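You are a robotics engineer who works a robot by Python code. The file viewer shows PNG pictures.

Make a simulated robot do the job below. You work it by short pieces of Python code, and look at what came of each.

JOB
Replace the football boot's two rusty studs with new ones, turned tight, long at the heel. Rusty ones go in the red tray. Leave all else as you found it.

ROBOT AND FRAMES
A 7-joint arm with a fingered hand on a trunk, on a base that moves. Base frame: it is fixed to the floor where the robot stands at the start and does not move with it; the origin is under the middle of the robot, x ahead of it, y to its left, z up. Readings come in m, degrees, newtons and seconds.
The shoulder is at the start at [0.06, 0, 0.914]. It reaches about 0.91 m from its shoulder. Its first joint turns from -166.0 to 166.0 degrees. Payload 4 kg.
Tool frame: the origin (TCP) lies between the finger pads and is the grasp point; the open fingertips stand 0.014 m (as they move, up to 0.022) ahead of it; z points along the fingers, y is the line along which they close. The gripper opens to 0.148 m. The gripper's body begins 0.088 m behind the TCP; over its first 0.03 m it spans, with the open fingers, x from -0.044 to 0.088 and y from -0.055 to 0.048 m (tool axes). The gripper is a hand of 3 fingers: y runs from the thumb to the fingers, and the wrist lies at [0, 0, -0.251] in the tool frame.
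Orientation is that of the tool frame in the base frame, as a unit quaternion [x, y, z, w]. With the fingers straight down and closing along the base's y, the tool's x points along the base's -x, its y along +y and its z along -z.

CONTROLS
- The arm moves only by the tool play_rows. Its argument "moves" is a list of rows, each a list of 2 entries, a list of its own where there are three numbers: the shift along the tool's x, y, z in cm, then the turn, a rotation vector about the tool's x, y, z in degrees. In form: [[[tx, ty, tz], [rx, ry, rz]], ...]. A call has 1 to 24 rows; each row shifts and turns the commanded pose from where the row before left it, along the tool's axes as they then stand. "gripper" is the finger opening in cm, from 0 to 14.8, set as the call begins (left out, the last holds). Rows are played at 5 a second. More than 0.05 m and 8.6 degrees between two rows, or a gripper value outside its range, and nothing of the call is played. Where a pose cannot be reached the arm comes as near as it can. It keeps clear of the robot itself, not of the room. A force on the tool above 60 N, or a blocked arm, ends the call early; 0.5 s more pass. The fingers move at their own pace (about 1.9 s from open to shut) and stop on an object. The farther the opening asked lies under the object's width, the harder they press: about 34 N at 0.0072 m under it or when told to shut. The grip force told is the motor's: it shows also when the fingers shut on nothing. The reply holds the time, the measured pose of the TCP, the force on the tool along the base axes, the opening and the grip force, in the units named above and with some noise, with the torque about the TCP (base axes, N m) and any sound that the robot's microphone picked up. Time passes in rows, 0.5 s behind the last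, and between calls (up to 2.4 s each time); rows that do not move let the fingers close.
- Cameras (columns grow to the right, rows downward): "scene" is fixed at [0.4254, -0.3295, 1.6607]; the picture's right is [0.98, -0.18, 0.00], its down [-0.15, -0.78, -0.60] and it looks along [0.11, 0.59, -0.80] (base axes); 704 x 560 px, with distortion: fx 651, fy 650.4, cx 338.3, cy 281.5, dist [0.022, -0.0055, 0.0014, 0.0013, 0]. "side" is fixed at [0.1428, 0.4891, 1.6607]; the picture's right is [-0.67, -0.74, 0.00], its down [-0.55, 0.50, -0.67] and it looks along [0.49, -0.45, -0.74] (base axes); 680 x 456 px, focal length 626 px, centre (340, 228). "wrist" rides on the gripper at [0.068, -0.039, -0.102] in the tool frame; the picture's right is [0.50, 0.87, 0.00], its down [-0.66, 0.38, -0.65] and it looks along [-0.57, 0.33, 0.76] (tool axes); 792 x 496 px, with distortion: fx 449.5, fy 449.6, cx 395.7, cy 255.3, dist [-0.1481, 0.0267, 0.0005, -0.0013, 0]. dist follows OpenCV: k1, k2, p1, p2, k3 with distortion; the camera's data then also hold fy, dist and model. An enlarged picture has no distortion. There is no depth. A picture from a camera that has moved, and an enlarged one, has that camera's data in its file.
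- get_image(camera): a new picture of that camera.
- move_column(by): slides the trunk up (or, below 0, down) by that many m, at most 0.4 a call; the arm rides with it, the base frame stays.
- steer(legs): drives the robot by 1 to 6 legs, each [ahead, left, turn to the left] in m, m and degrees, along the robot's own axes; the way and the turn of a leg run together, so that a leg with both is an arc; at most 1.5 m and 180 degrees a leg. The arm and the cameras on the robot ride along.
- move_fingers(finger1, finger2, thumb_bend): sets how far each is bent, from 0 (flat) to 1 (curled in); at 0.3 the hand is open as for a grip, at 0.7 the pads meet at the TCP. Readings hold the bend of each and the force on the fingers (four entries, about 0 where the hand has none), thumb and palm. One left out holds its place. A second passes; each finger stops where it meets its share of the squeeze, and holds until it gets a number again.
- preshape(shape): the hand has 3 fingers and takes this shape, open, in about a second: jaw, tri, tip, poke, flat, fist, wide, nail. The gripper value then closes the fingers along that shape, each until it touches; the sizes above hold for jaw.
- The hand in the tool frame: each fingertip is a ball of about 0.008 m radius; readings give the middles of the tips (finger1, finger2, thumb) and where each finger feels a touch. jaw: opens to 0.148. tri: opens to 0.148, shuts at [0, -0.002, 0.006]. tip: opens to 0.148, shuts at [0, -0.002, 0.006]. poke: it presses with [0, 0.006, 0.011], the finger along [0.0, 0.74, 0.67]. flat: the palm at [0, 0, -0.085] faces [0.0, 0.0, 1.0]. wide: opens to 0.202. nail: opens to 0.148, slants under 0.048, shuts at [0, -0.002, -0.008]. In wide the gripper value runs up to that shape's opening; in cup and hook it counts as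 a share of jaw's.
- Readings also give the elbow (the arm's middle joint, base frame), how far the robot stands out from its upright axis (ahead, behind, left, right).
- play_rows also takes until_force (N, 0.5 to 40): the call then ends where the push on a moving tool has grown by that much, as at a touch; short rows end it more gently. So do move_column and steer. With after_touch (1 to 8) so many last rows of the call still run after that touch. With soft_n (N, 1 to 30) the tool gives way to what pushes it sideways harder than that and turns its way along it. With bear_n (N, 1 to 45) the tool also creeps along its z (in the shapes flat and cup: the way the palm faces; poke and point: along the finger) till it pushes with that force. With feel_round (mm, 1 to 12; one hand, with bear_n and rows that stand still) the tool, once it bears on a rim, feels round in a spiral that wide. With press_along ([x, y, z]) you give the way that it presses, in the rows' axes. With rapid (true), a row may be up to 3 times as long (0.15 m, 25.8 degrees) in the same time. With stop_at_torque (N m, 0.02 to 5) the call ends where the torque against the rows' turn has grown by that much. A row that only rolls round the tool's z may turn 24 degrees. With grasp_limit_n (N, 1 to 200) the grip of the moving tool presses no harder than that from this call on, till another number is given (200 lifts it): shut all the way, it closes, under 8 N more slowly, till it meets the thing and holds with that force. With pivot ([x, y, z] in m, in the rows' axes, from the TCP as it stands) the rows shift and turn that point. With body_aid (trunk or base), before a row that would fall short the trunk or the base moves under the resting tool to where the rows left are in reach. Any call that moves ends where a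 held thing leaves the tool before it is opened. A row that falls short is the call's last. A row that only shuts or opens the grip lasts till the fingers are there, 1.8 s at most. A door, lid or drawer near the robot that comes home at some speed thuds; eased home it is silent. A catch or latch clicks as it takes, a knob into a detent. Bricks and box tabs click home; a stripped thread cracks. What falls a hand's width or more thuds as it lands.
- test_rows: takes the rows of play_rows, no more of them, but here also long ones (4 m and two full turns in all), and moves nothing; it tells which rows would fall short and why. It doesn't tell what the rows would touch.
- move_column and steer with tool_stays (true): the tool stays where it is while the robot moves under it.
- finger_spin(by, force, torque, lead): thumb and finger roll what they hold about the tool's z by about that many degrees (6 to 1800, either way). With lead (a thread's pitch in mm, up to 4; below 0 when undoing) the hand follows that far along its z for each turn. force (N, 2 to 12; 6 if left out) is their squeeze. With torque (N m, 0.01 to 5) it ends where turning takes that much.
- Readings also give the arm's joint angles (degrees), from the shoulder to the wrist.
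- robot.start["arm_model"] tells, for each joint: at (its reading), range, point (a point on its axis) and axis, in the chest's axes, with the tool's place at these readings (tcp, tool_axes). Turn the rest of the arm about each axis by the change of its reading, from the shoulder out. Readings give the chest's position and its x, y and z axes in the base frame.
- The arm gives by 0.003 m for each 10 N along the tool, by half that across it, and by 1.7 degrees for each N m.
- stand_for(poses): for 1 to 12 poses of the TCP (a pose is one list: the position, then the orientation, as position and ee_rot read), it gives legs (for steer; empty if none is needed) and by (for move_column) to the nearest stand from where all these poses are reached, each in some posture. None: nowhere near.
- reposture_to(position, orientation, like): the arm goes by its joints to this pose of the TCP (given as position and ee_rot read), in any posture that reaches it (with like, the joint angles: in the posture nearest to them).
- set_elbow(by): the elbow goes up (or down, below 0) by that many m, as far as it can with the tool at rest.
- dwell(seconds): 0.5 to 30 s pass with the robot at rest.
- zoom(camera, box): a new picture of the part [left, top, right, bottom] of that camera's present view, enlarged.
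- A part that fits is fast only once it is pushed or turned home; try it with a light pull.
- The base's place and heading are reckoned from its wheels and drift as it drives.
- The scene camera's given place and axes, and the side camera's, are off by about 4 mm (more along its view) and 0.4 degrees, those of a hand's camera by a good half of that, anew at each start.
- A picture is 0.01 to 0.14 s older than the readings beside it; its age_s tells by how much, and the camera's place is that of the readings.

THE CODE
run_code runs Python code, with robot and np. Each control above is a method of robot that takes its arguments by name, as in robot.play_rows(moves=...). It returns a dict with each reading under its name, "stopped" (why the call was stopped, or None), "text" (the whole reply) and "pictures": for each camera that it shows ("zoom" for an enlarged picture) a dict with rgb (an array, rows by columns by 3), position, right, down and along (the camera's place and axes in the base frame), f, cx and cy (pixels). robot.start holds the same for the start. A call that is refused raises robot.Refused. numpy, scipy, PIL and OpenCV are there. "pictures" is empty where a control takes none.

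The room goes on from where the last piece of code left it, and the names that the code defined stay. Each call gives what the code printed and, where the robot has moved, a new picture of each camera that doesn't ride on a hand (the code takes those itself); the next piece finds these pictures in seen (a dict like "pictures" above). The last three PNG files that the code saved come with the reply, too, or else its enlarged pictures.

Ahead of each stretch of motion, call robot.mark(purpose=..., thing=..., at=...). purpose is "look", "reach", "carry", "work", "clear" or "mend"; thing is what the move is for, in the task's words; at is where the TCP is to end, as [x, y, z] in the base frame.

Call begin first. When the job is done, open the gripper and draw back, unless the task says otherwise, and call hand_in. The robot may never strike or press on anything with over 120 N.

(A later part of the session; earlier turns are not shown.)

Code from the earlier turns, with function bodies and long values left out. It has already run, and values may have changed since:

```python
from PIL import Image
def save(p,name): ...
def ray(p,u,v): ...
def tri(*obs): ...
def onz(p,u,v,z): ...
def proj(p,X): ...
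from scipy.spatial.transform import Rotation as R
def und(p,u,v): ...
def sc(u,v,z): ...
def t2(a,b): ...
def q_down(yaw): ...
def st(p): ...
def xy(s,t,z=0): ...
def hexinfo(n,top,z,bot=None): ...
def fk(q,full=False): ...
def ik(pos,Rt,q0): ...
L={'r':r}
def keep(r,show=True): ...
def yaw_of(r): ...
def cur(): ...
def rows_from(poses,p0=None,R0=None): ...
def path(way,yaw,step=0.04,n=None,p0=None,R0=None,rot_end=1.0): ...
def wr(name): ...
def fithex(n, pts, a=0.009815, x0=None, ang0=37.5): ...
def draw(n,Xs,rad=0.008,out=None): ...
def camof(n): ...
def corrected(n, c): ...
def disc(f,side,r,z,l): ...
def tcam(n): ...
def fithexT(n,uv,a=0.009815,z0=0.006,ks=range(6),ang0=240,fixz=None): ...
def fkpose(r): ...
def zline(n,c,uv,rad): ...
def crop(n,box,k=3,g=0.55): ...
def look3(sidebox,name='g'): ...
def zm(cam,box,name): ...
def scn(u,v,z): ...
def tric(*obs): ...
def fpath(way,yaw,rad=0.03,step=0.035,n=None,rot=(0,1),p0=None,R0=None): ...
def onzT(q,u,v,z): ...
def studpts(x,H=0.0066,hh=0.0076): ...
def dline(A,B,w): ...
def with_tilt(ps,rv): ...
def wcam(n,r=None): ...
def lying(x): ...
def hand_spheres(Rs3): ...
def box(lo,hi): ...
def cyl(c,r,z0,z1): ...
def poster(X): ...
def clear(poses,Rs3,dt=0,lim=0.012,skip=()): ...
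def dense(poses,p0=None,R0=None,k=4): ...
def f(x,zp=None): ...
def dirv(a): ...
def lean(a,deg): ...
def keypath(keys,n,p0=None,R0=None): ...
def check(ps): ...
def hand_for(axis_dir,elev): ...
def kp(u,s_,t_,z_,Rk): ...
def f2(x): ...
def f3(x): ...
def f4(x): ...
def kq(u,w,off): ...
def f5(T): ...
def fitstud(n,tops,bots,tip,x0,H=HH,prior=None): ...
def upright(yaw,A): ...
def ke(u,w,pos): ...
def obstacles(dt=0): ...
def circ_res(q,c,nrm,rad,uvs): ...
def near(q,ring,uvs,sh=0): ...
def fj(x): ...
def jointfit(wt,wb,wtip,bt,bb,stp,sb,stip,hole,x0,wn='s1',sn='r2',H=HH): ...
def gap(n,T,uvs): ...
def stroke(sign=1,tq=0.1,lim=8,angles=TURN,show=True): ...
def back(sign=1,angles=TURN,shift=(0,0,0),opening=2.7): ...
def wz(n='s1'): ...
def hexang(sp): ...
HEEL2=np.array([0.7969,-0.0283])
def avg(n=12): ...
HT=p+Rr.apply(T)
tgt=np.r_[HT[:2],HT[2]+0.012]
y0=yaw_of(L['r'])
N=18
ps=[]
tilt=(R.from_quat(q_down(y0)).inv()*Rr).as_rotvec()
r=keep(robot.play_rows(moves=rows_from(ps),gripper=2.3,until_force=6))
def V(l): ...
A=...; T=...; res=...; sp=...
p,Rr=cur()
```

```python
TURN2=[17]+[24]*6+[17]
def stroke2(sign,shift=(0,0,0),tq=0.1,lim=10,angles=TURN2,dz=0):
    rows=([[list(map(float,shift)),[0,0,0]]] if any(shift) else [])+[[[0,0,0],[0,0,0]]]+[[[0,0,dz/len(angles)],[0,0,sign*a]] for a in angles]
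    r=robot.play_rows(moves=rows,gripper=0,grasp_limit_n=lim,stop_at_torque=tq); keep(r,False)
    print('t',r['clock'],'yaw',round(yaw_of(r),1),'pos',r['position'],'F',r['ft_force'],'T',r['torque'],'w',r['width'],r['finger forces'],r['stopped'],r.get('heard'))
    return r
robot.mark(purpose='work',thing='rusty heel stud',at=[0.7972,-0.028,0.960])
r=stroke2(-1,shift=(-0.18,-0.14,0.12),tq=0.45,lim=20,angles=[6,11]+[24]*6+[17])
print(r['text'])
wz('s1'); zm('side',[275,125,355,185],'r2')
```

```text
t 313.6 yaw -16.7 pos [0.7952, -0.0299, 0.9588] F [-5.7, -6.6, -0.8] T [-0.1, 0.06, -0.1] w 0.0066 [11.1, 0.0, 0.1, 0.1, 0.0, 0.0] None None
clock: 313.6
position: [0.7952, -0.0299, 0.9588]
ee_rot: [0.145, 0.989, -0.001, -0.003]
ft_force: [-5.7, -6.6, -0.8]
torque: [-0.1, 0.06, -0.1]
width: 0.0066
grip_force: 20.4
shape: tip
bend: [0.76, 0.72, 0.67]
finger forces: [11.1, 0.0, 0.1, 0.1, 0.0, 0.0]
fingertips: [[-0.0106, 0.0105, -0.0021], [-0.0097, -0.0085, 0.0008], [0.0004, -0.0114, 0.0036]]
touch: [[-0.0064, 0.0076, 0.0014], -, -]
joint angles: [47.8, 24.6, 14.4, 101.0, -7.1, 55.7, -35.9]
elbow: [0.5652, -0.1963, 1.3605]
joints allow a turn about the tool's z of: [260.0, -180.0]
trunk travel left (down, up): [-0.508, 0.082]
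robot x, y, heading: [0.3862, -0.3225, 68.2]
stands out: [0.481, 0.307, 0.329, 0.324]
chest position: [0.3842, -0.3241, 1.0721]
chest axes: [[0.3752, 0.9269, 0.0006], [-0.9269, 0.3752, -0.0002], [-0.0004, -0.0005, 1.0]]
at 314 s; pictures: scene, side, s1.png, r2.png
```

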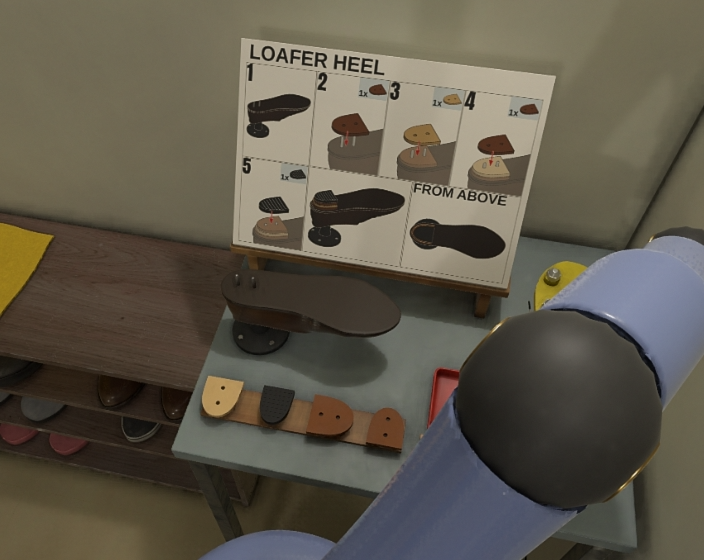

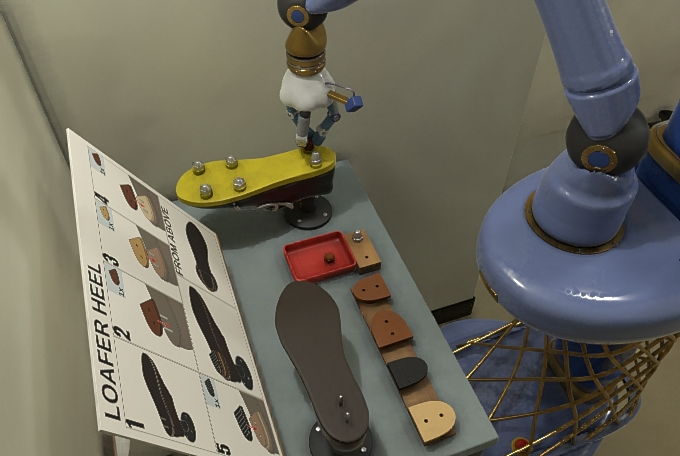

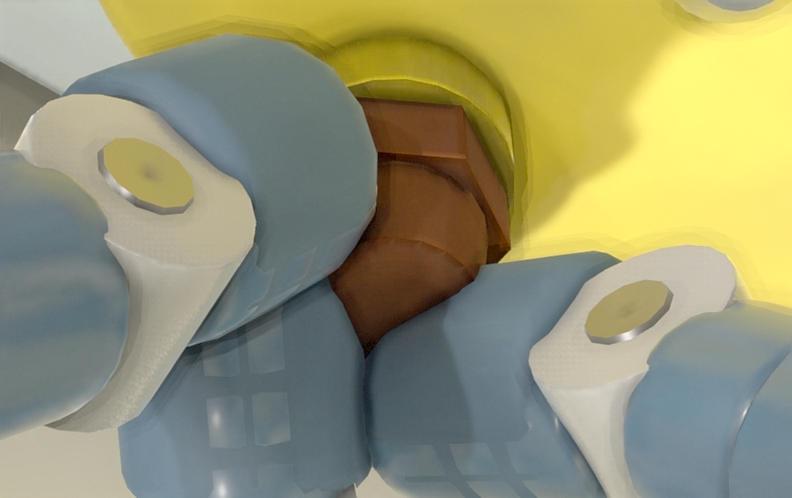

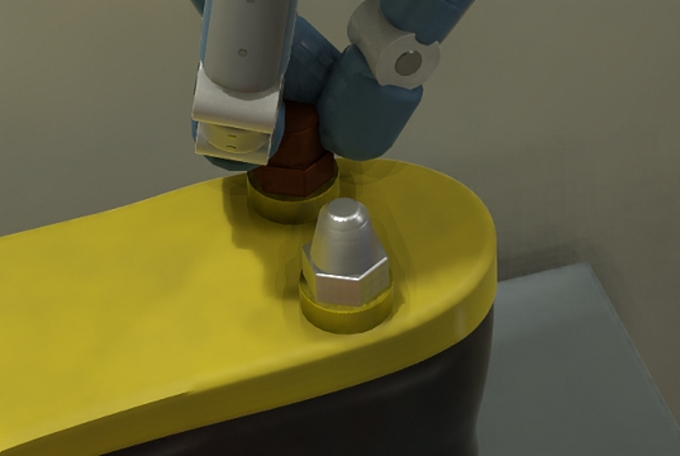

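```python
robot.mark(purpose='mend',thing='rusty heel stud',at=[0.7972,-0.028,0.963])
r=keep(robot.play_rows(moves=[[[0,0,0],[0,0,0]],[[0,0,-0.3],[0,0,12]]] if False else [[[0,0,0],[0,0,0]],[[0,0,-0.3],[0,0,8]]],gripper=2.3))
print(r['fingertips'],r['finger forces'])
wz('s1'); zm('side',[275,125,355,185],'r2')
```

```text
t 315.9 pos [0.7957, -0.0279, 0.9629] yaw -25.0 F [0.0, 0.4, -0.8] T [-0.03, 0.03, 0.03] w 0.0229 g 0.1 stop None
    {"joints allow a turn about the tool's z of": [250.0, -190.0]}
[[0.0164, 0.0088, 0.0067], [-0.0178, 0.0105, 0.0053], [0.0004, -0.0196, 0.0067]] [0.0, 0.0, 0.1, 0.0, 0.0, 0.0]
at 316 s; pictures: scene, side, s1.png, r2.png
```

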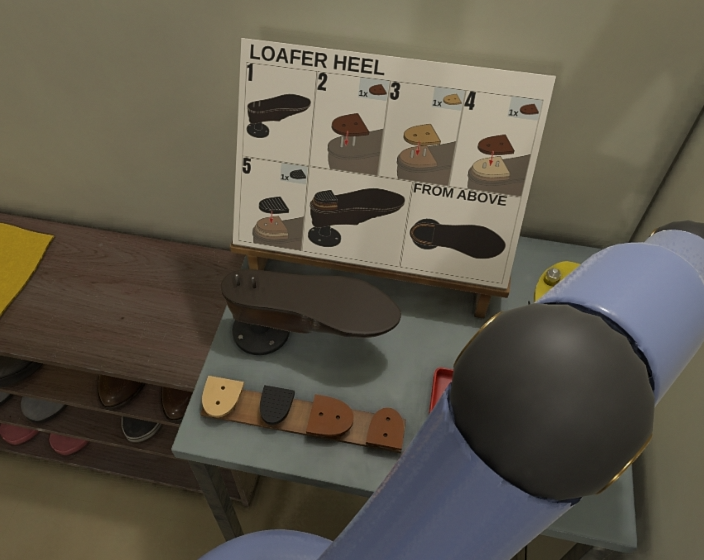

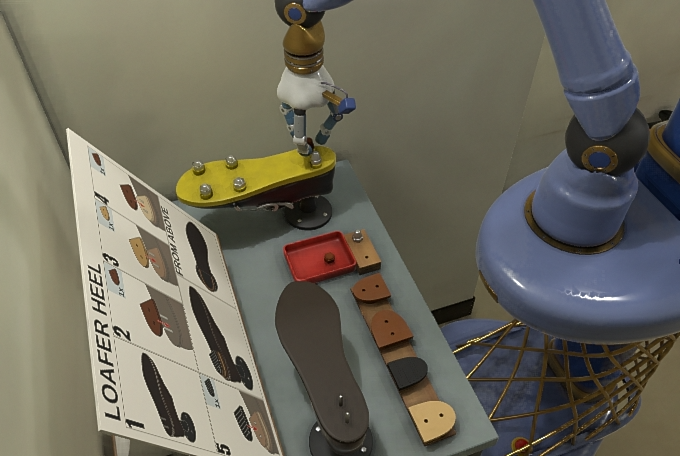

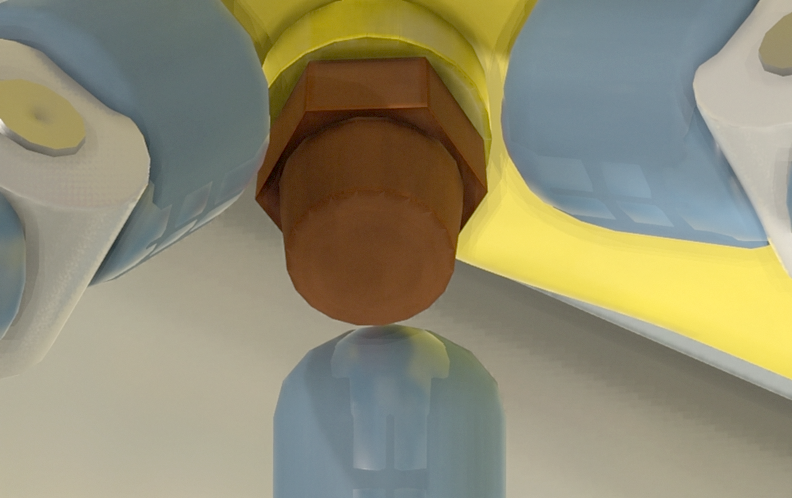

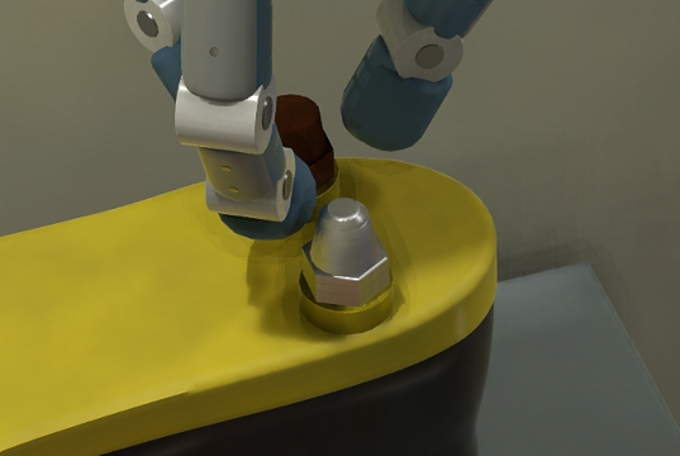

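```python
def rusty(tops,bots,tip,z0=0.014):
    T,A,sp,res=fitstud('s1',V(tops),V(bots),None if tip is None else np.array(tip,float),[0,0,z0],H=[0.0091,0.008])
    p,Rr=cur(); print('T',T,'A',A,'hexang',round(hexang(sp),1),res); print('world',p+Rr.apply(T),'stud-TCP',Rr.apply(T)); return T
T=rusty([(306,109),(428,107),(488,191),(256,198)],[(308,61),(427,57)],(370,257))
print('gap',gap('s1',T,[(365,37),(300,55),(435,55),(270,85),(478,100)]))
```

```text
T [-0.0026 -0.0009  0.0138] A [-0.0202  0.0163  0.9997] hexang 37.1 [ 0.6  0.2 -0.7 -1.6 -0.3  0.5 -0.7  0.4  2.2 -0.4 -1.3 -0.1  0.3  0.9]
world [ 0.7976 -0.0299  0.949 ] stud-TCP [ 0.0019 -0.002  -0.0139]
gap (np.float64(-0.0001093607177849662), array([ 0.9,  2.4, -1.8,  0.1, -3.7]))
at 316 s; pictures: none, as the robot has not moved
```

```python
p,Rr=cur(); y0=yaw_of(L['r'])
d=np.array([0.0014,-0.0011,-0.0094])
ps=[]
for i in range(1,9):
    u=i/8; e=u*u*(3-2*u)
    ps.append((p+d*e,Rr*R.from_rotvec([0,0,np.radians(61*u)])))
check(ps)
ps_true=[(np.r_[HEEL2,0.9486+0.0139+(q[0]-p)[2]],q[1]) for q in ps]; clear(dense(ps_true,np.r_[HEEL2,0.9625],Rr),0.0197,dt=-0.029)
robot.mark(purpose='reach',thing='rusty heel stud',at=[float(v) for v in p+d])
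r=keep(robot.play_rows(moves=rows_from(ps),until_force=5))
print(r['fingertips'],r['finger forces'])
wz('s1'); zm('side',[275,125,355,185],'r2')
```

```text
max step 0.18 7.63 every row is in reach
{'heelL': (np.float64(1.3), 'th0', 31), 'heelLc': (np.float64(4.4), 'th0', 31), 'heelLt': (np.float64(3.9), 'th0', 31), 'bootR': (np.float64(4.7), 'f10', 31), 'bootH': (np.float64(4.7), 'f10', 31)}
t 318.1 pos [0.7993, -0.0297, 0.9546] yaw -85.8 F [-0.1, -0.7, -0.3] T [0.0, -0.02, 0.01] w 0.0226 g 0.0 stop None
    {"joints allow a turn about the tool's z of": [190.0, -250.0]}
[[0.0164, 0.0088, 0.0067], [-0.0178, 0.0105, 0.0053], [0.0004, -0.0196, 0.0067]] [0.1, 0.0, 0.0, 0.0, 0.0, 0.1]
at 318 s; pictures: scene, side, s1.png, r2.png
```

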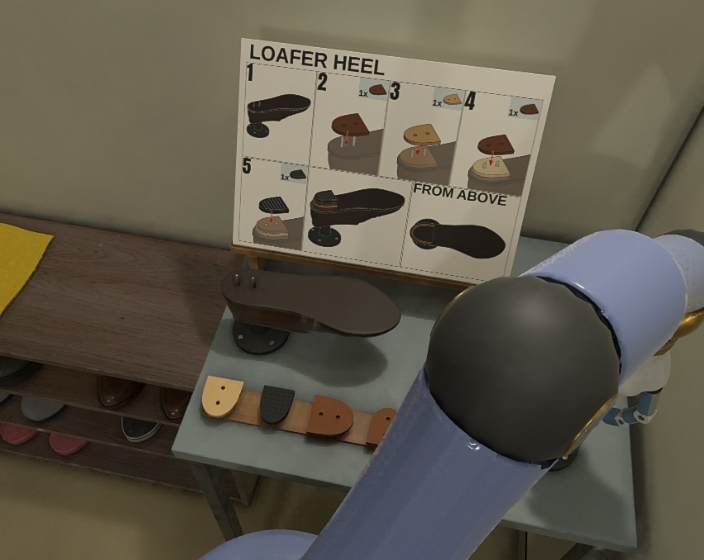

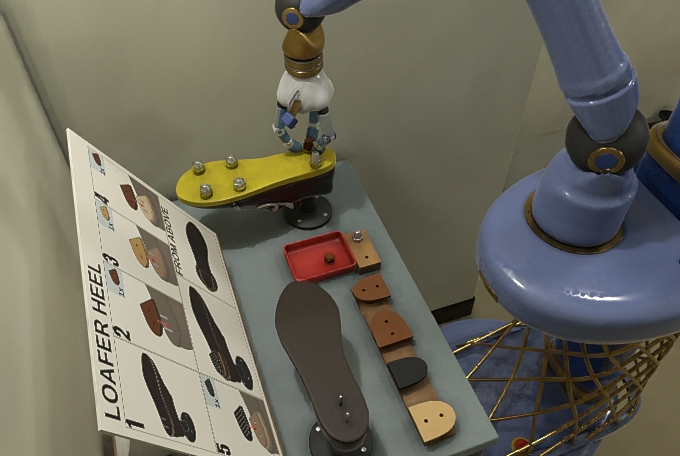

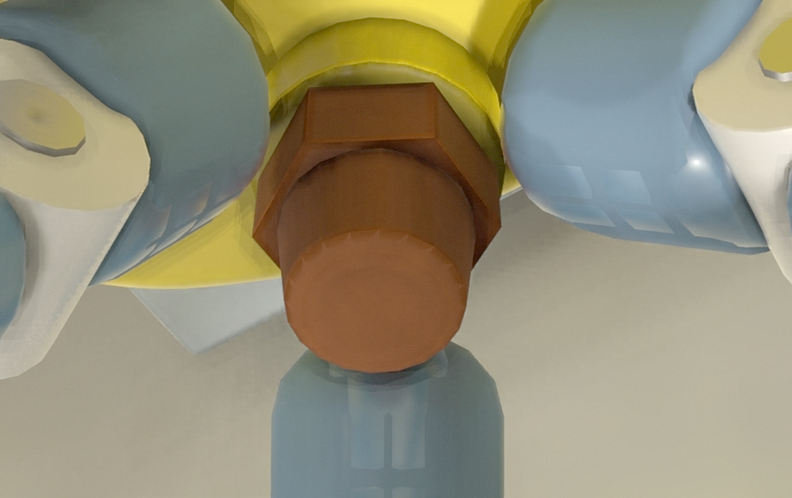

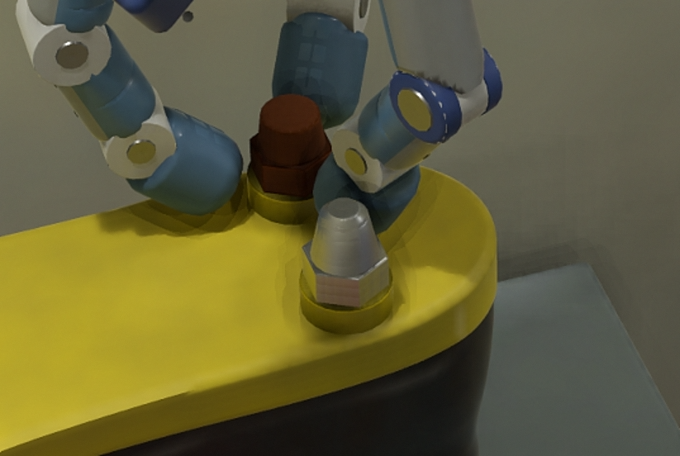

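```python
T=rusty([(304,142),(437,139),(501,227),(253,235)],[(307,87),(433,83)],(376,300),0.005)
print('gap',gap('s1',T,[(380,62),(310,82),(450,80),(275,115),(495,125)]))
```

```text
T [ 0.0004 -0.0022  0.0043] A [-0.0151  0.0034  0.9999] hexang 36.5 [ 2.1 -0.1 -1.4 -2.  -0.9 -0.4 -1.4  0.7  2.   0.4 -0.4 -0.3 -0.1  1.7]
world [ 0.7971 -0.0295  0.9503] stud-TCP [-0.0022  0.0002 -0.0043]
gap (np.float64(-0.000214943453327952), array([ 2. , -2.8,  3.3, -6.7,  3.1]))
at 318 s; pictures: none, as the robot has not moved
```

```python
robot.mark(purpose='work',thing='rusty heel stud',at=[0.7972,-0.029,0.953])
r=stroke2(-1,shift=(0.015,-0.08,0.03),tq=0.55,lim=30,angles=[5.8]*12)
print(r['fingertips'],r.get('touch'))
wz('s1'); zm('side',[275,125,355,185],'r2')
```

```text
t 322.5 yaw -16.0 pos [0.7962, -0.0356, 0.9548] F [-1.6, -10.6, -0.2] T [-0.1, 0.01, 0.02] w 0.0039 [0.0, 0.0, 0.1, 0.0, 0.1, 0.1] stopped in row 14: the held thing left the tool; the commanded pose is now the measured one None
[[0.0083, -0.0051, 0.0033], [-0.0068, -0.004, 0.004], [0.0004, -0.0113, 0.0045]] None
at 322 s; pictures: scene, side, s1.png, r2.png
```

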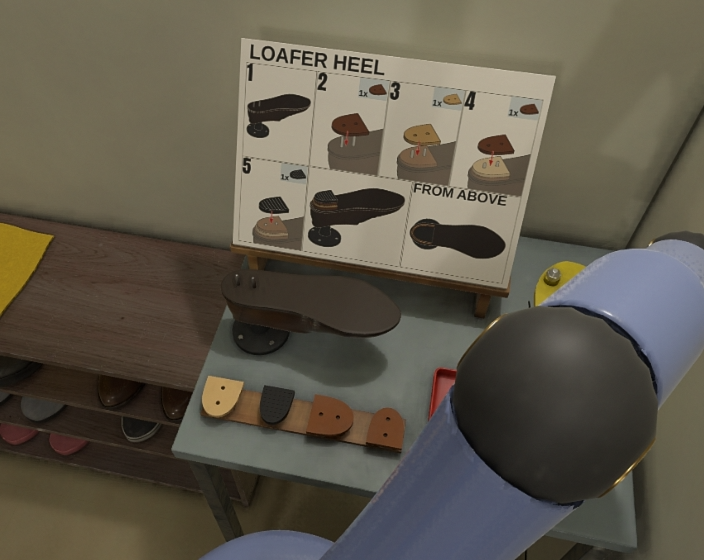

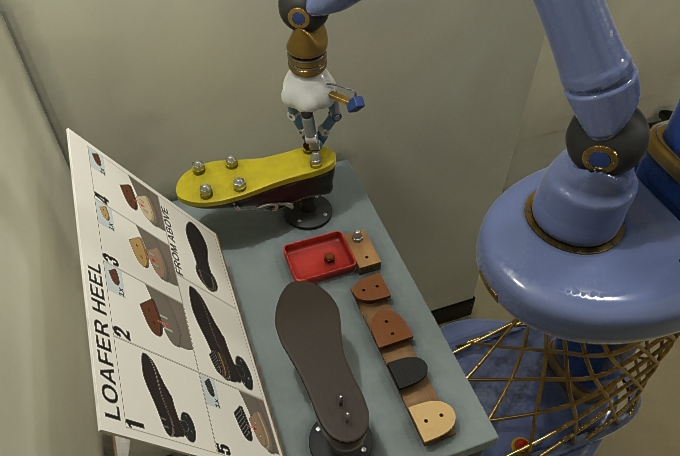

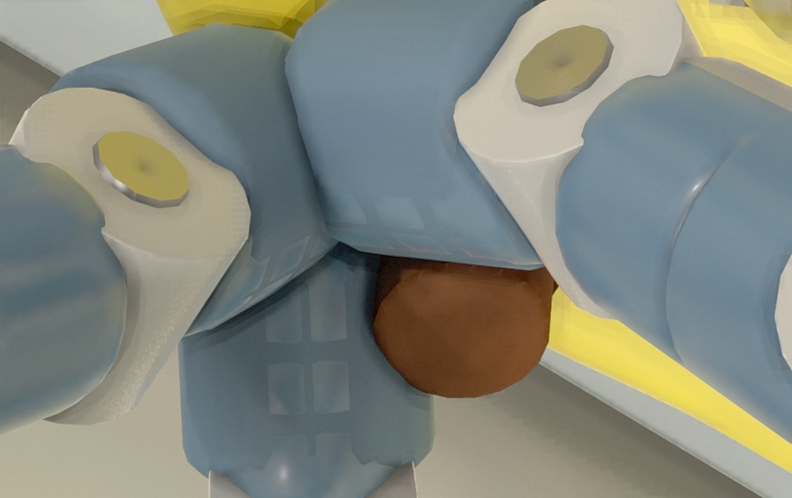

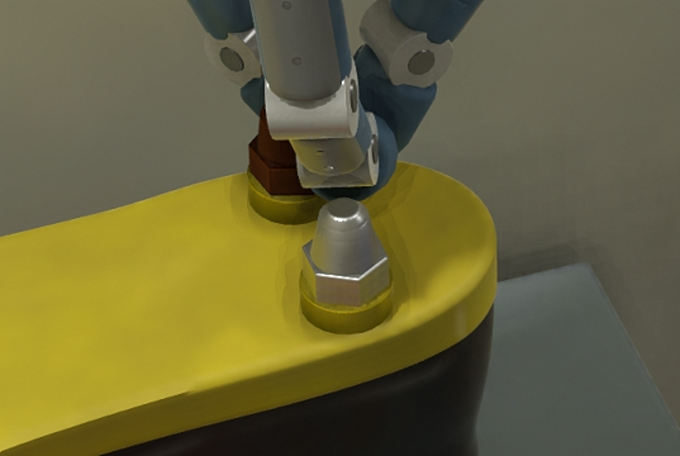

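```python
zm('side',[293,133,327,157],'r3')
Image.fromarray(crop('r3',(0,0,2000,2000),1,0.5)).save('r3.png')
zm('scene',[540,360,660,460],'r4')
print(L['r']['text'])
```

```text
clock: 322.5
position: [0.7962, -0.0356, 0.9548]
ee_rot: [0.139, 0.99, -0.007, 0.001]
ft_force: [-1.6, -10.6, -0.2]
torque: [-0.1, 0.01, 0.02]
width: 0.0039
grip_force: 29.9
shape: tip
bend: [0.72, 0.72, 0.67]
finger forces: [0.0, 0.0, 0.1, 0.0, 0.1, 0.1]
fingertips: [[0.0083, -0.0051, 0.0033], [-0.0068, -0.004, 0.004], [0.0004, -0.0113, 0.0045]]
joint angles: [46.3, 24.6, 12.2, 101.4, -7.0, 55.1, -37.2]
elbow: [0.5688, -0.1954, 1.3625]
joints allow a turn about the tool's z of: [260.0, -180.0]
trunk travel left (down, up): [-0.508, 0.082]
robot x, y, heading: [0.3863, -0.3224, 68.2]
stands out: [0.48, 0.307, 0.328, 0.326]
chest position: [0.3846, -0.324, 1.0725]
chest axes: [[0.3752, 0.9269, 0.001], [-0.9269, 0.3752, 0.0003], [-0.0001, -0.001, 1.0]]
stopped in row 14: the held thing left the tool; the commanded pose is now the measured one
at 322 s; pictures: r3.png, r4.png
```

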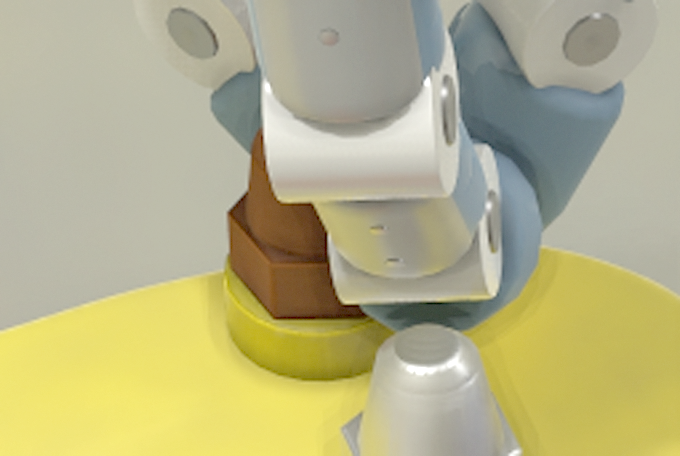

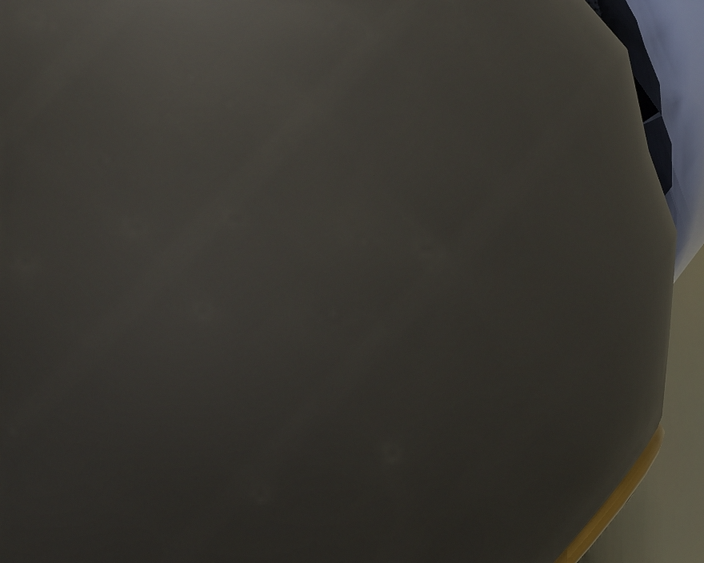

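```python
robot.mark(purpose='mend',thing='rusty heel stud',at=[0.7972,-0.029,0.957])
p,Rr=cur()
ps=[(p+np.array([0.0003,0.002,0.0025]),Rr*R.from_rotvec([0,0,np.radians(8)])),(p+np.array([0.0006,0.0045,0.003]),Rr*R.from_rotvec([0,0,np.radians(16)]))]
r=keep(robot.play_rows(moves=rows_from(ps),gripper=1.6)); print(r['fingertips'],r['finger forces'])
r=keep(robot.play_rows(moves=[[[0,0,0],[0,0,8]],[[0,0,0],[0,0,16]]],gripper=2.3)); print(r['fingertips'],r['finger forces'])
wz('s1'); zm('side',[275,125,355,185],'r2')
```

```text
t 323.4 pos [0.7976, -0.0263, 0.9589] yaw -31.9 F [-0.1, -0.8, 0.8] T [-0.05, 0.03, 0.02] w 0.0159 g 0.0 stop None
    {'touch': [None, None, [-0.0016, -0.01, 0.0093]], "joints allow a turn about the tool's z of": [250.0, -190.0]}
[[0.0149, 0.0061, 0.0054], [-0.0143, 0.0073, 0.0063], [-0.0003, -0.0162, 0.0065]] [0.0, 0.1, 0.0, 0.0, 1.6, 0.0]
t 324.3 pos [0.7989, -0.0266, 0.9583] yaw -56.2 F [-0.3, -0.4, 0.1] T [0.01, -0.01, -0.02] w 0.0242 g 0.0 stop None
    {"joints allow a turn about the tool's z of": [220.0, -220.0]}
[[0.0173, 0.0096, 0.0053], [-0.0168, 0.0096, 0.0065], [-0.0006, -0.0207, 0.0053]] [0.0, 0.0, 0.0, 0.0, 0.0, 0.0]
at 324 s; pictures: scene, side, s1.png, r2.png
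```

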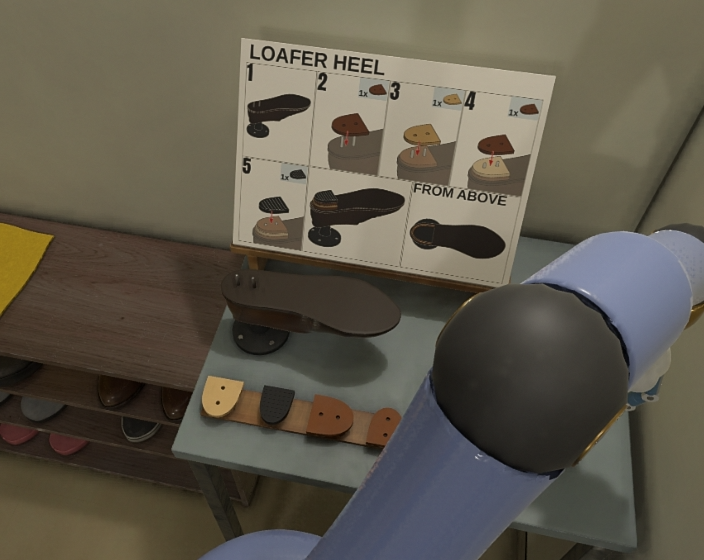

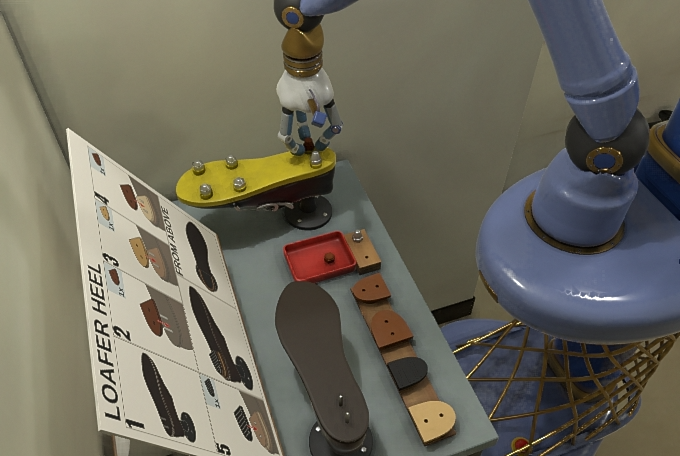

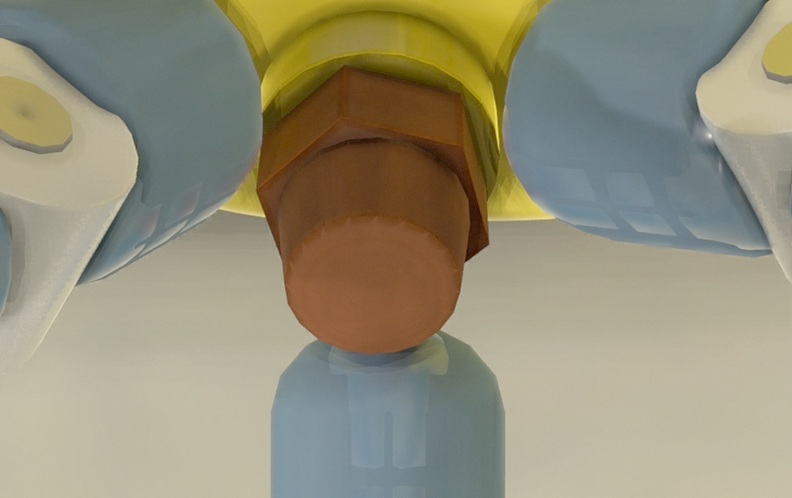

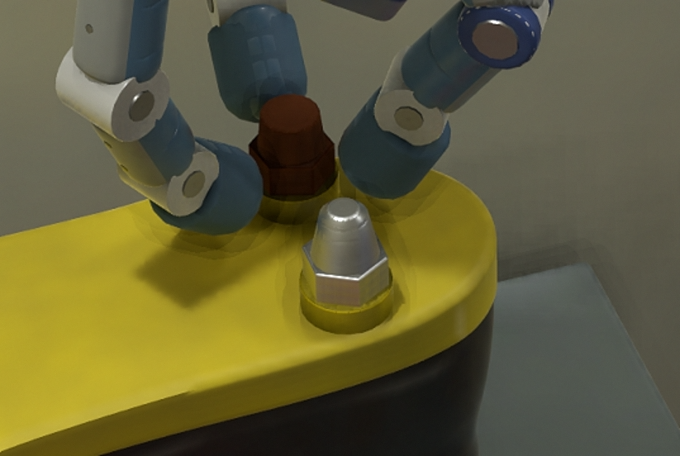

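```python
T=rusty([(341,119),(464,146),(489,246),(257,189)],[(345,65),(460,94)],(373,284),0.008)
print('gap',gap('s1',T,[(380,53),(310,72),(450,75),(272,108),(490,120)]))
print(L['r']['text'])
```

```text
T [-0.0012 -0.0014  0.0085] A [-0.0108  0.0184  0.9998] hexang 48.1 [ 1.5 -2.  -1.2  0.4 -0.1 -1.1 -0.3  1.1  0.2  0.4  0.2  0.2 -0.4  1. ]
world [ 0.7984 -0.0285  0.9498] stud-TCP [-0.0005 -0.0019 -0.0085]
gap (np.float64(-0.00011316653025210573), array([ 2.4, -1.9,  1.6, -4.8,  0.8]))
clock: 324.3
position: [0.7989, -0.0266, 0.9583]
ee_rot: [0.471, 0.882, -0.005, 0.002]
ft_force: [-0.3, -0.4, 0.1]
torque: [0.01, -0.01, -0.02]
width: 0.0242
grip_force: 0.0
shape: tip
bend: [0.64, 0.64, 0.63]
finger forces: [0.0, 0.0, 0.0, 0.0, 0.0, 0.0]
fingertips: [[0.0173, 0.0096, 0.0053], [-0.0168, 0.0096, 0.0065], [-0.0006, -0.0207, 0.0053]]
joint angles: [39.0, 24.7, 3.7, 100.1, -2.4, 55.6, -0.1]
elbow: [0.559, -0.1819, 1.3633]
joints allow a turn about the tool's z of: [220.0, -220.0]
trunk travel left (down, up): [-0.508, 0.082]
robot x, y, heading: [0.3863, -0.3225, 68.2]
stands out: [0.489, 0.307, 0.328, 0.334]
chest position: [0.3857, -0.3235, 1.0728]
chest axes: [[0.3751, 0.927, 0.0], [-0.927, 0.3751, 0.0], [0.0001, 0.0, 1.0]]
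at 324 s; pictures: none, as the robot has not moved
```

```python
def roll(total,d=(0,0,0),prof=None,n=None):
    """rows that roll about tool z by total degrees while shifting by the world vector d (m); prof: cumulative shares"""
    p,Rr=cur(); n=n or int(np.ceil(abs(total)/24+0.3))
    a=np.ones(n); 
    if n>2: 
        rest=abs(total)-24*(n-2)
        a=np.r_[rest/2,[24]*(n-2),rest/2] if rest>=16 else np.ones(n)*abs(total)/n
    else: a=a*abs(total)/n
    a=a*np.sign(total); c=np.cumsum(a); d=np.array(d,float)
    if d.ndim==1: D=[d*s for s in (prof if prof is not None else np.arange(1,n+1)/n)]
    else: D=d
    return rows_from([(p+D[i],Rr*R.from_rotvec([0,0,np.radians(c[i])])) for i in range(n)])
d=np.array([0.001,-0.0013,0])
rows=roll(139,[d*0.5+[0,0,0.004],d+[0,0,0.005],d+[0,0,0.005],d+[0,0,0.005],d+[0,0,0.005],d+[0,0,0.0035],d+[0,0,0.002]])
print(np.round(rows,2).tolist())
robot.mark(purpose='reach',thing='rusty heel stud',at=[0.7985,-0.0285,0.960])
try:
    r=keep(robot.play_rows(moves=rows))
except robot.Refused as e: print('refused',e)
wz('s1')
```

```text
[[[-0.09, 0.0, -0.4], [0.0, 0.0, 9.5]], [[-0.08, 0.02, -0.1], [-0.0, 0.0, 24.0]], [[0.0, 0.0, 0.0], [-0.0, -0.0, 24.0]], [[0.0, 0.0, 0.0], [0.0, 0.0, 24.0]], [[0.0, 0.0, 0.0], [-0.0, -0.0, 24.0]], [[0.0, -0.0, 0.15], [0.0, -0.0, 24.0]], [[0.0, -0.0, 0.15], [0.0, -0.0, 9.5]]]
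refused row 1 steps farther than a row can; nothing moved
at 324 s; pictures: scene, side, s1.png
```

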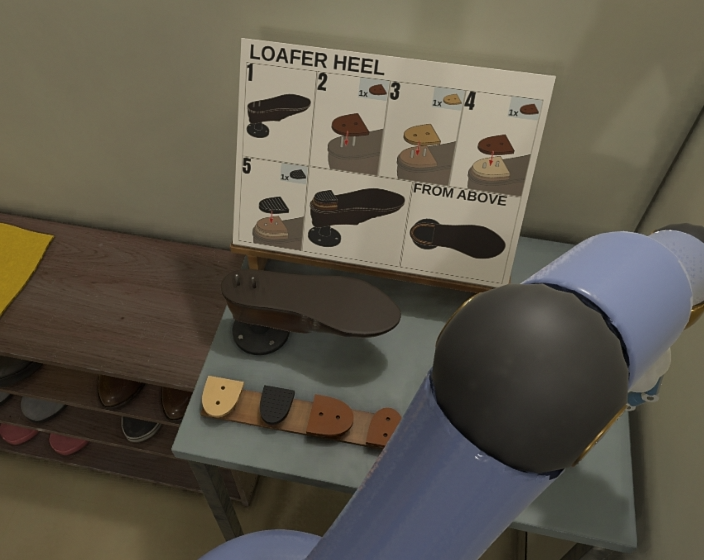

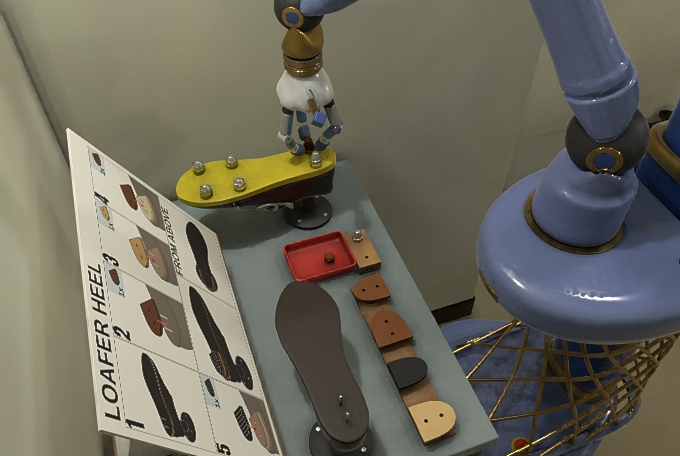

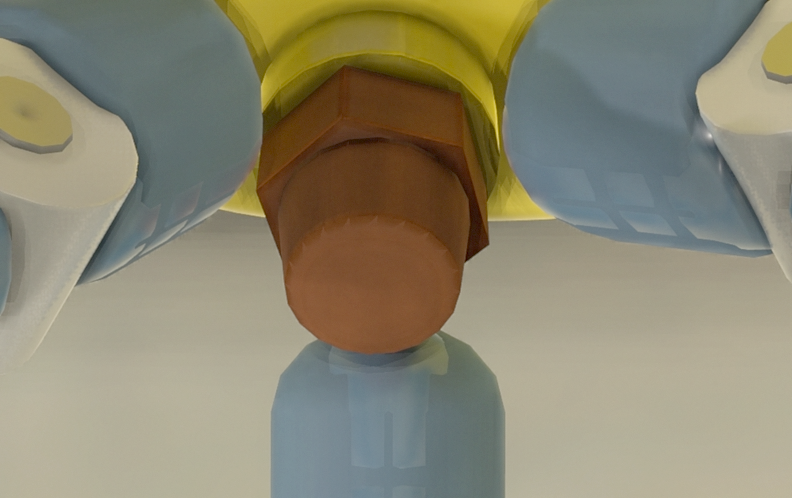

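```python
def roll(total,d0=(0,0,0),d1=(0,0,0)):
    """roll about tool z; world shifts d0 in the first row and d1 in the last"""
    p,Rr=cur(); s=np.sign(total); rest=abs(total)-17; n=int(np.ceil(rest/24))
    R1=Rr*R.from_rotvec([0,0,np.radians(total-s*8.5)])
    return [[list(map(float,Rr.inv().apply(d0)*100)),[0,0,float(s*8.5)]]]+[[[0,0,0],[0,0,float(s*rest/n)]]]*n+[[list(map(float,R1.inv().apply(d1)*100)),[0,0,float(s*8.5)]]]
robot.mark(purpose='reach',thing='rusty heel stud',at=[0.7985,-0.0285,0.960])
r=keep(robot.play_rows(moves=roll(139,(0.001,-0.0013,0.005),(0,0,-0.003))))
wz('s1'); zm('side',[275,125,355,185],'r2')
```

```text
t 326.2 pos [0.8003, -0.0283, 0.9605] yaw 164.7 F [-0.2, -0.5, 0.0] T [0.01, 0.01, 0.01] w 0.0239 g 0.1 stop None
    {"joints allow a turn about the tool's z of": [80.0, -360.0]}
at 326 s; pictures: scene, side, s1.png, r2.png
```

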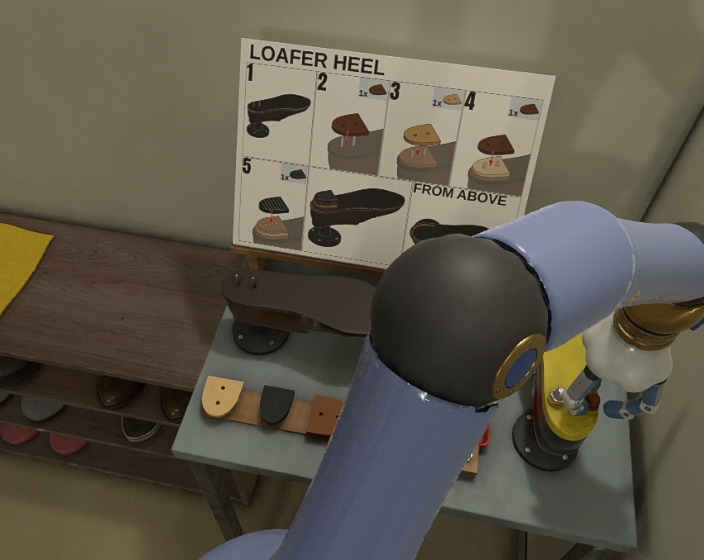

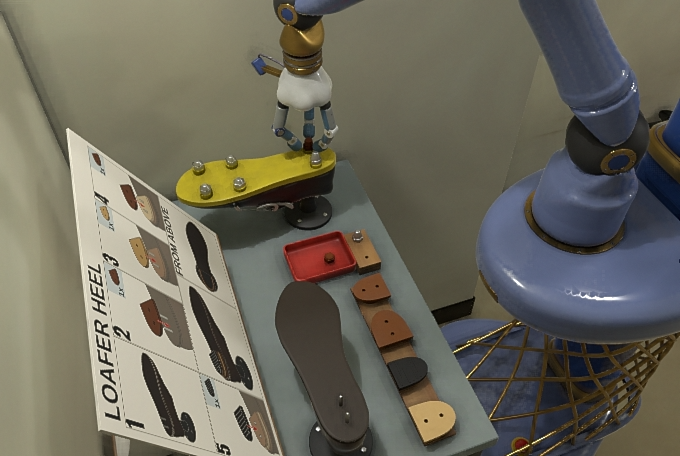

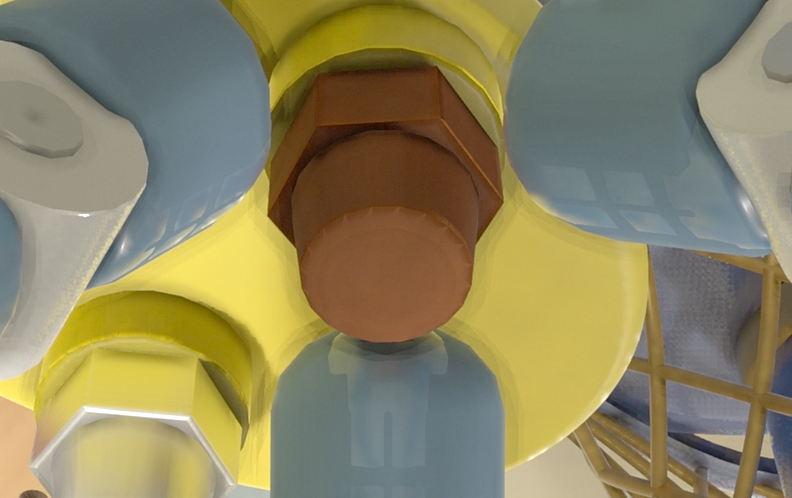

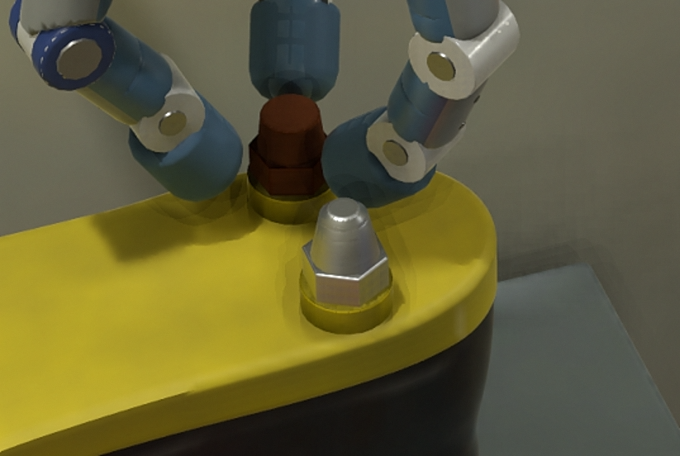

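```python
T=rusty([(316,125),(441,119),(503,203),(269,215)],[(317,73),(437,66)],(386,273),0.01)
robot.mark(purpose='work',thing='rusty heel stud',at=[0.798,-0.0285,0.960])
r=stroke2(-1,tq=0.1,lim=8,angles=[8,12,15]+[24]*5+[23])
print(r['fingertips'],r.get('touch'))
wz('s1'); zm('side',[275,125,355,185],'r2')
```

```text
T [-0.0017 -0.0001  0.0114] A [-0.0134 -0.0036  0.9999] hexang 48.1 [ 1.3 -0.3 -1.2 -1.4 -0.1 -1.1 -1.7  0.2  2.1  0.4 -0.7  0.5  0.2  1.6]
world [ 0.7986 -0.0278  0.9491] stud-TCP [-0.0017  0.0005 -0.0114]
t 329.1 yaw -16.7 pos [0.7999, -0.0281, 0.9622] F [-0.3, 1.7, 2.8] T [0.03, 0.01, -0.05] w 0.01 [11.0, 3.1, 0.1, 0.0, 9.4, 0.1] None None
[[0.0091, 0.0071, 0.0052], [-0.007, 0.0069, 0.0037], [-0.0003, -0.0142, 0.0058]] [[0.0053, 0.0044, 0.0067], [-0.0044, 0.0035, 0.0053], [0.0006, -0.0092, 0.0058]]
at 329 s; pictures: scene, side, s1.png, r2.png
```

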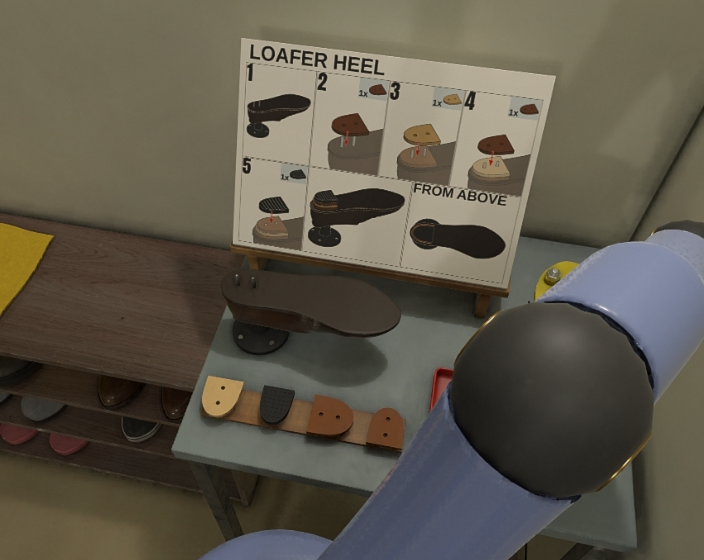

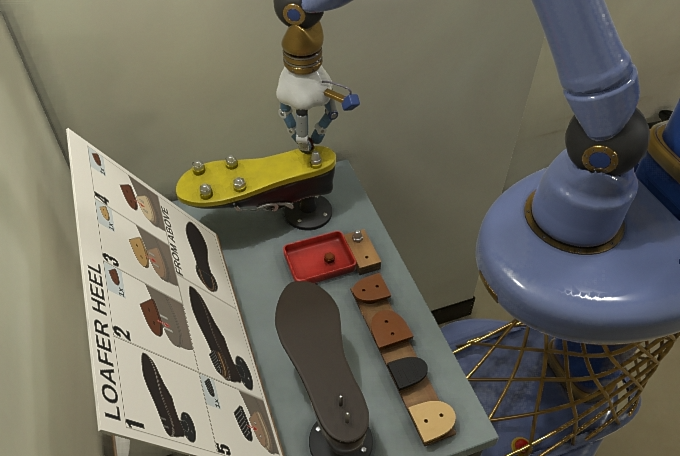

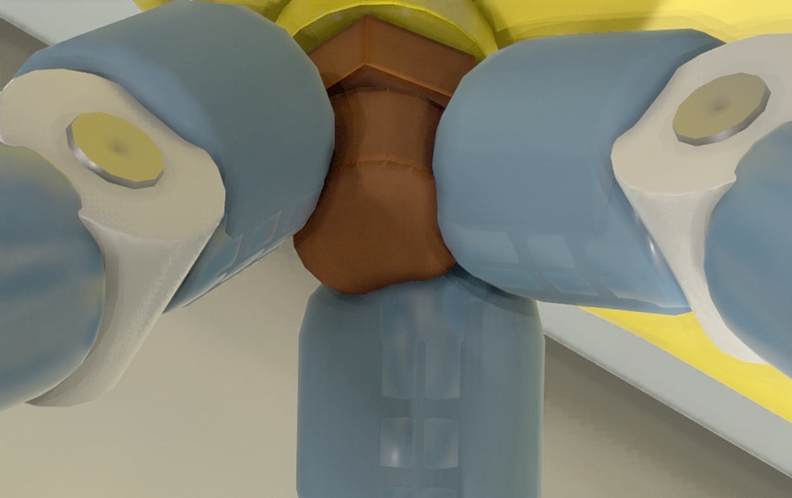

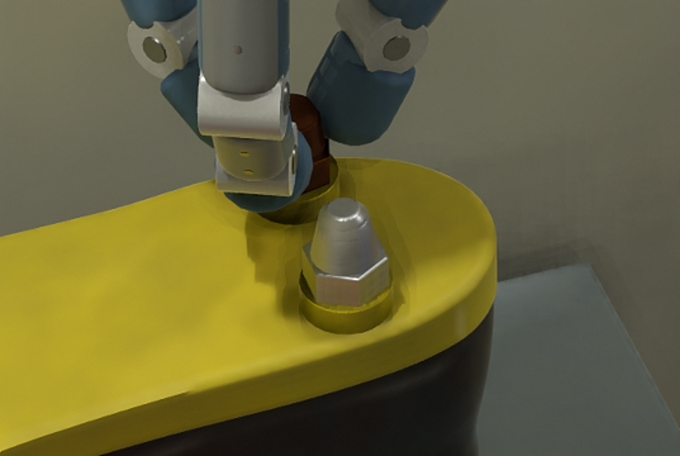

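```python
def back2(total,up=0.003,down=0.003,d=(0,0),opening=2.3):
    rows=[[[0,0,0],[0,0,0]]]+roll(total,(0,0,up),(d[0],d[1],-down))
    r=robot.play_rows(moves=rows,gripper=opening); keep(r,False); print('  back t',r['clock'],round(yaw_of(r),1),r['position'],r['ft_force'],r['stopped']); return r
back2(178,0.003,0.004,(-0.0005,0.0003)); wz('sa')
for k in range(3):
    r=stroke2(-1,tq=0.15,lim=8); print(r['fingertips'])
    if r['stopped']: break
    back2(178)
wz('s1'); zm('side',[275,125,355,185],'r2')
```

```text
back t 333.2 164.9 [0.7978, -0.0276, 0.9588] [-0.3, -0.4, 0.9] None
t 335.9 yaw -16.9 pos [0.799, -0.0272, 0.9594] F [-1.8, -2.1, 1.7] T [0.0, 0.0, -0.01] w 0.0126 [5.9, 7.2, 0.0, 0.1, 8.1, 0.1] None None
[[0.0121, 0.0058, 0.0047], [-0.0109, 0.0066, 0.0065], [-0.0002, -0.0131, 0.0049]]
  back t 339.2 164.8 [0.7986, -0.0273, 0.9605] [-0.1, 0.3, 0.0] None
t 342.1 yaw -16.8 pos [0.7971, -0.0272, 0.9603] F [-3.4, 1.1, 1.5] T [0.02, 0.05, -0.03] w 0.0138 [7.2, 5.9, 0.1, 0.0, 7.0, 0.0] None None
[[0.0105, 0.0067, 0.005], [-0.0125, 0.0068, 0.0052], [0.0, -0.0139, 0.0041]]
  back t 345.3 164.8 [0.7985, -0.0287, 0.9591] [0.0, 0.1, 0.0] None
t 348.2 yaw -17.0 pos [0.7987, -0.0289, 0.9598] F [-1.7, -2.4, 1.6] T [0.02, -0.01, -0.05] w 0.0117 [5.5, 7.0, 0.0, 0.0, 7.4, 0.1] None None
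[[0.012, 0.0056, 0.0052], [-0.012, 0.0066, 0.0061], [-0.0002, -0.0144, 0.0066]]
  back t 351.5 164.6 [0.7993, -0.0283, 0.9589] [-0.1, -0.4, -0.4] None
at 352 s; pictures: scene, side, sa.png, s1.png, r2.png
```

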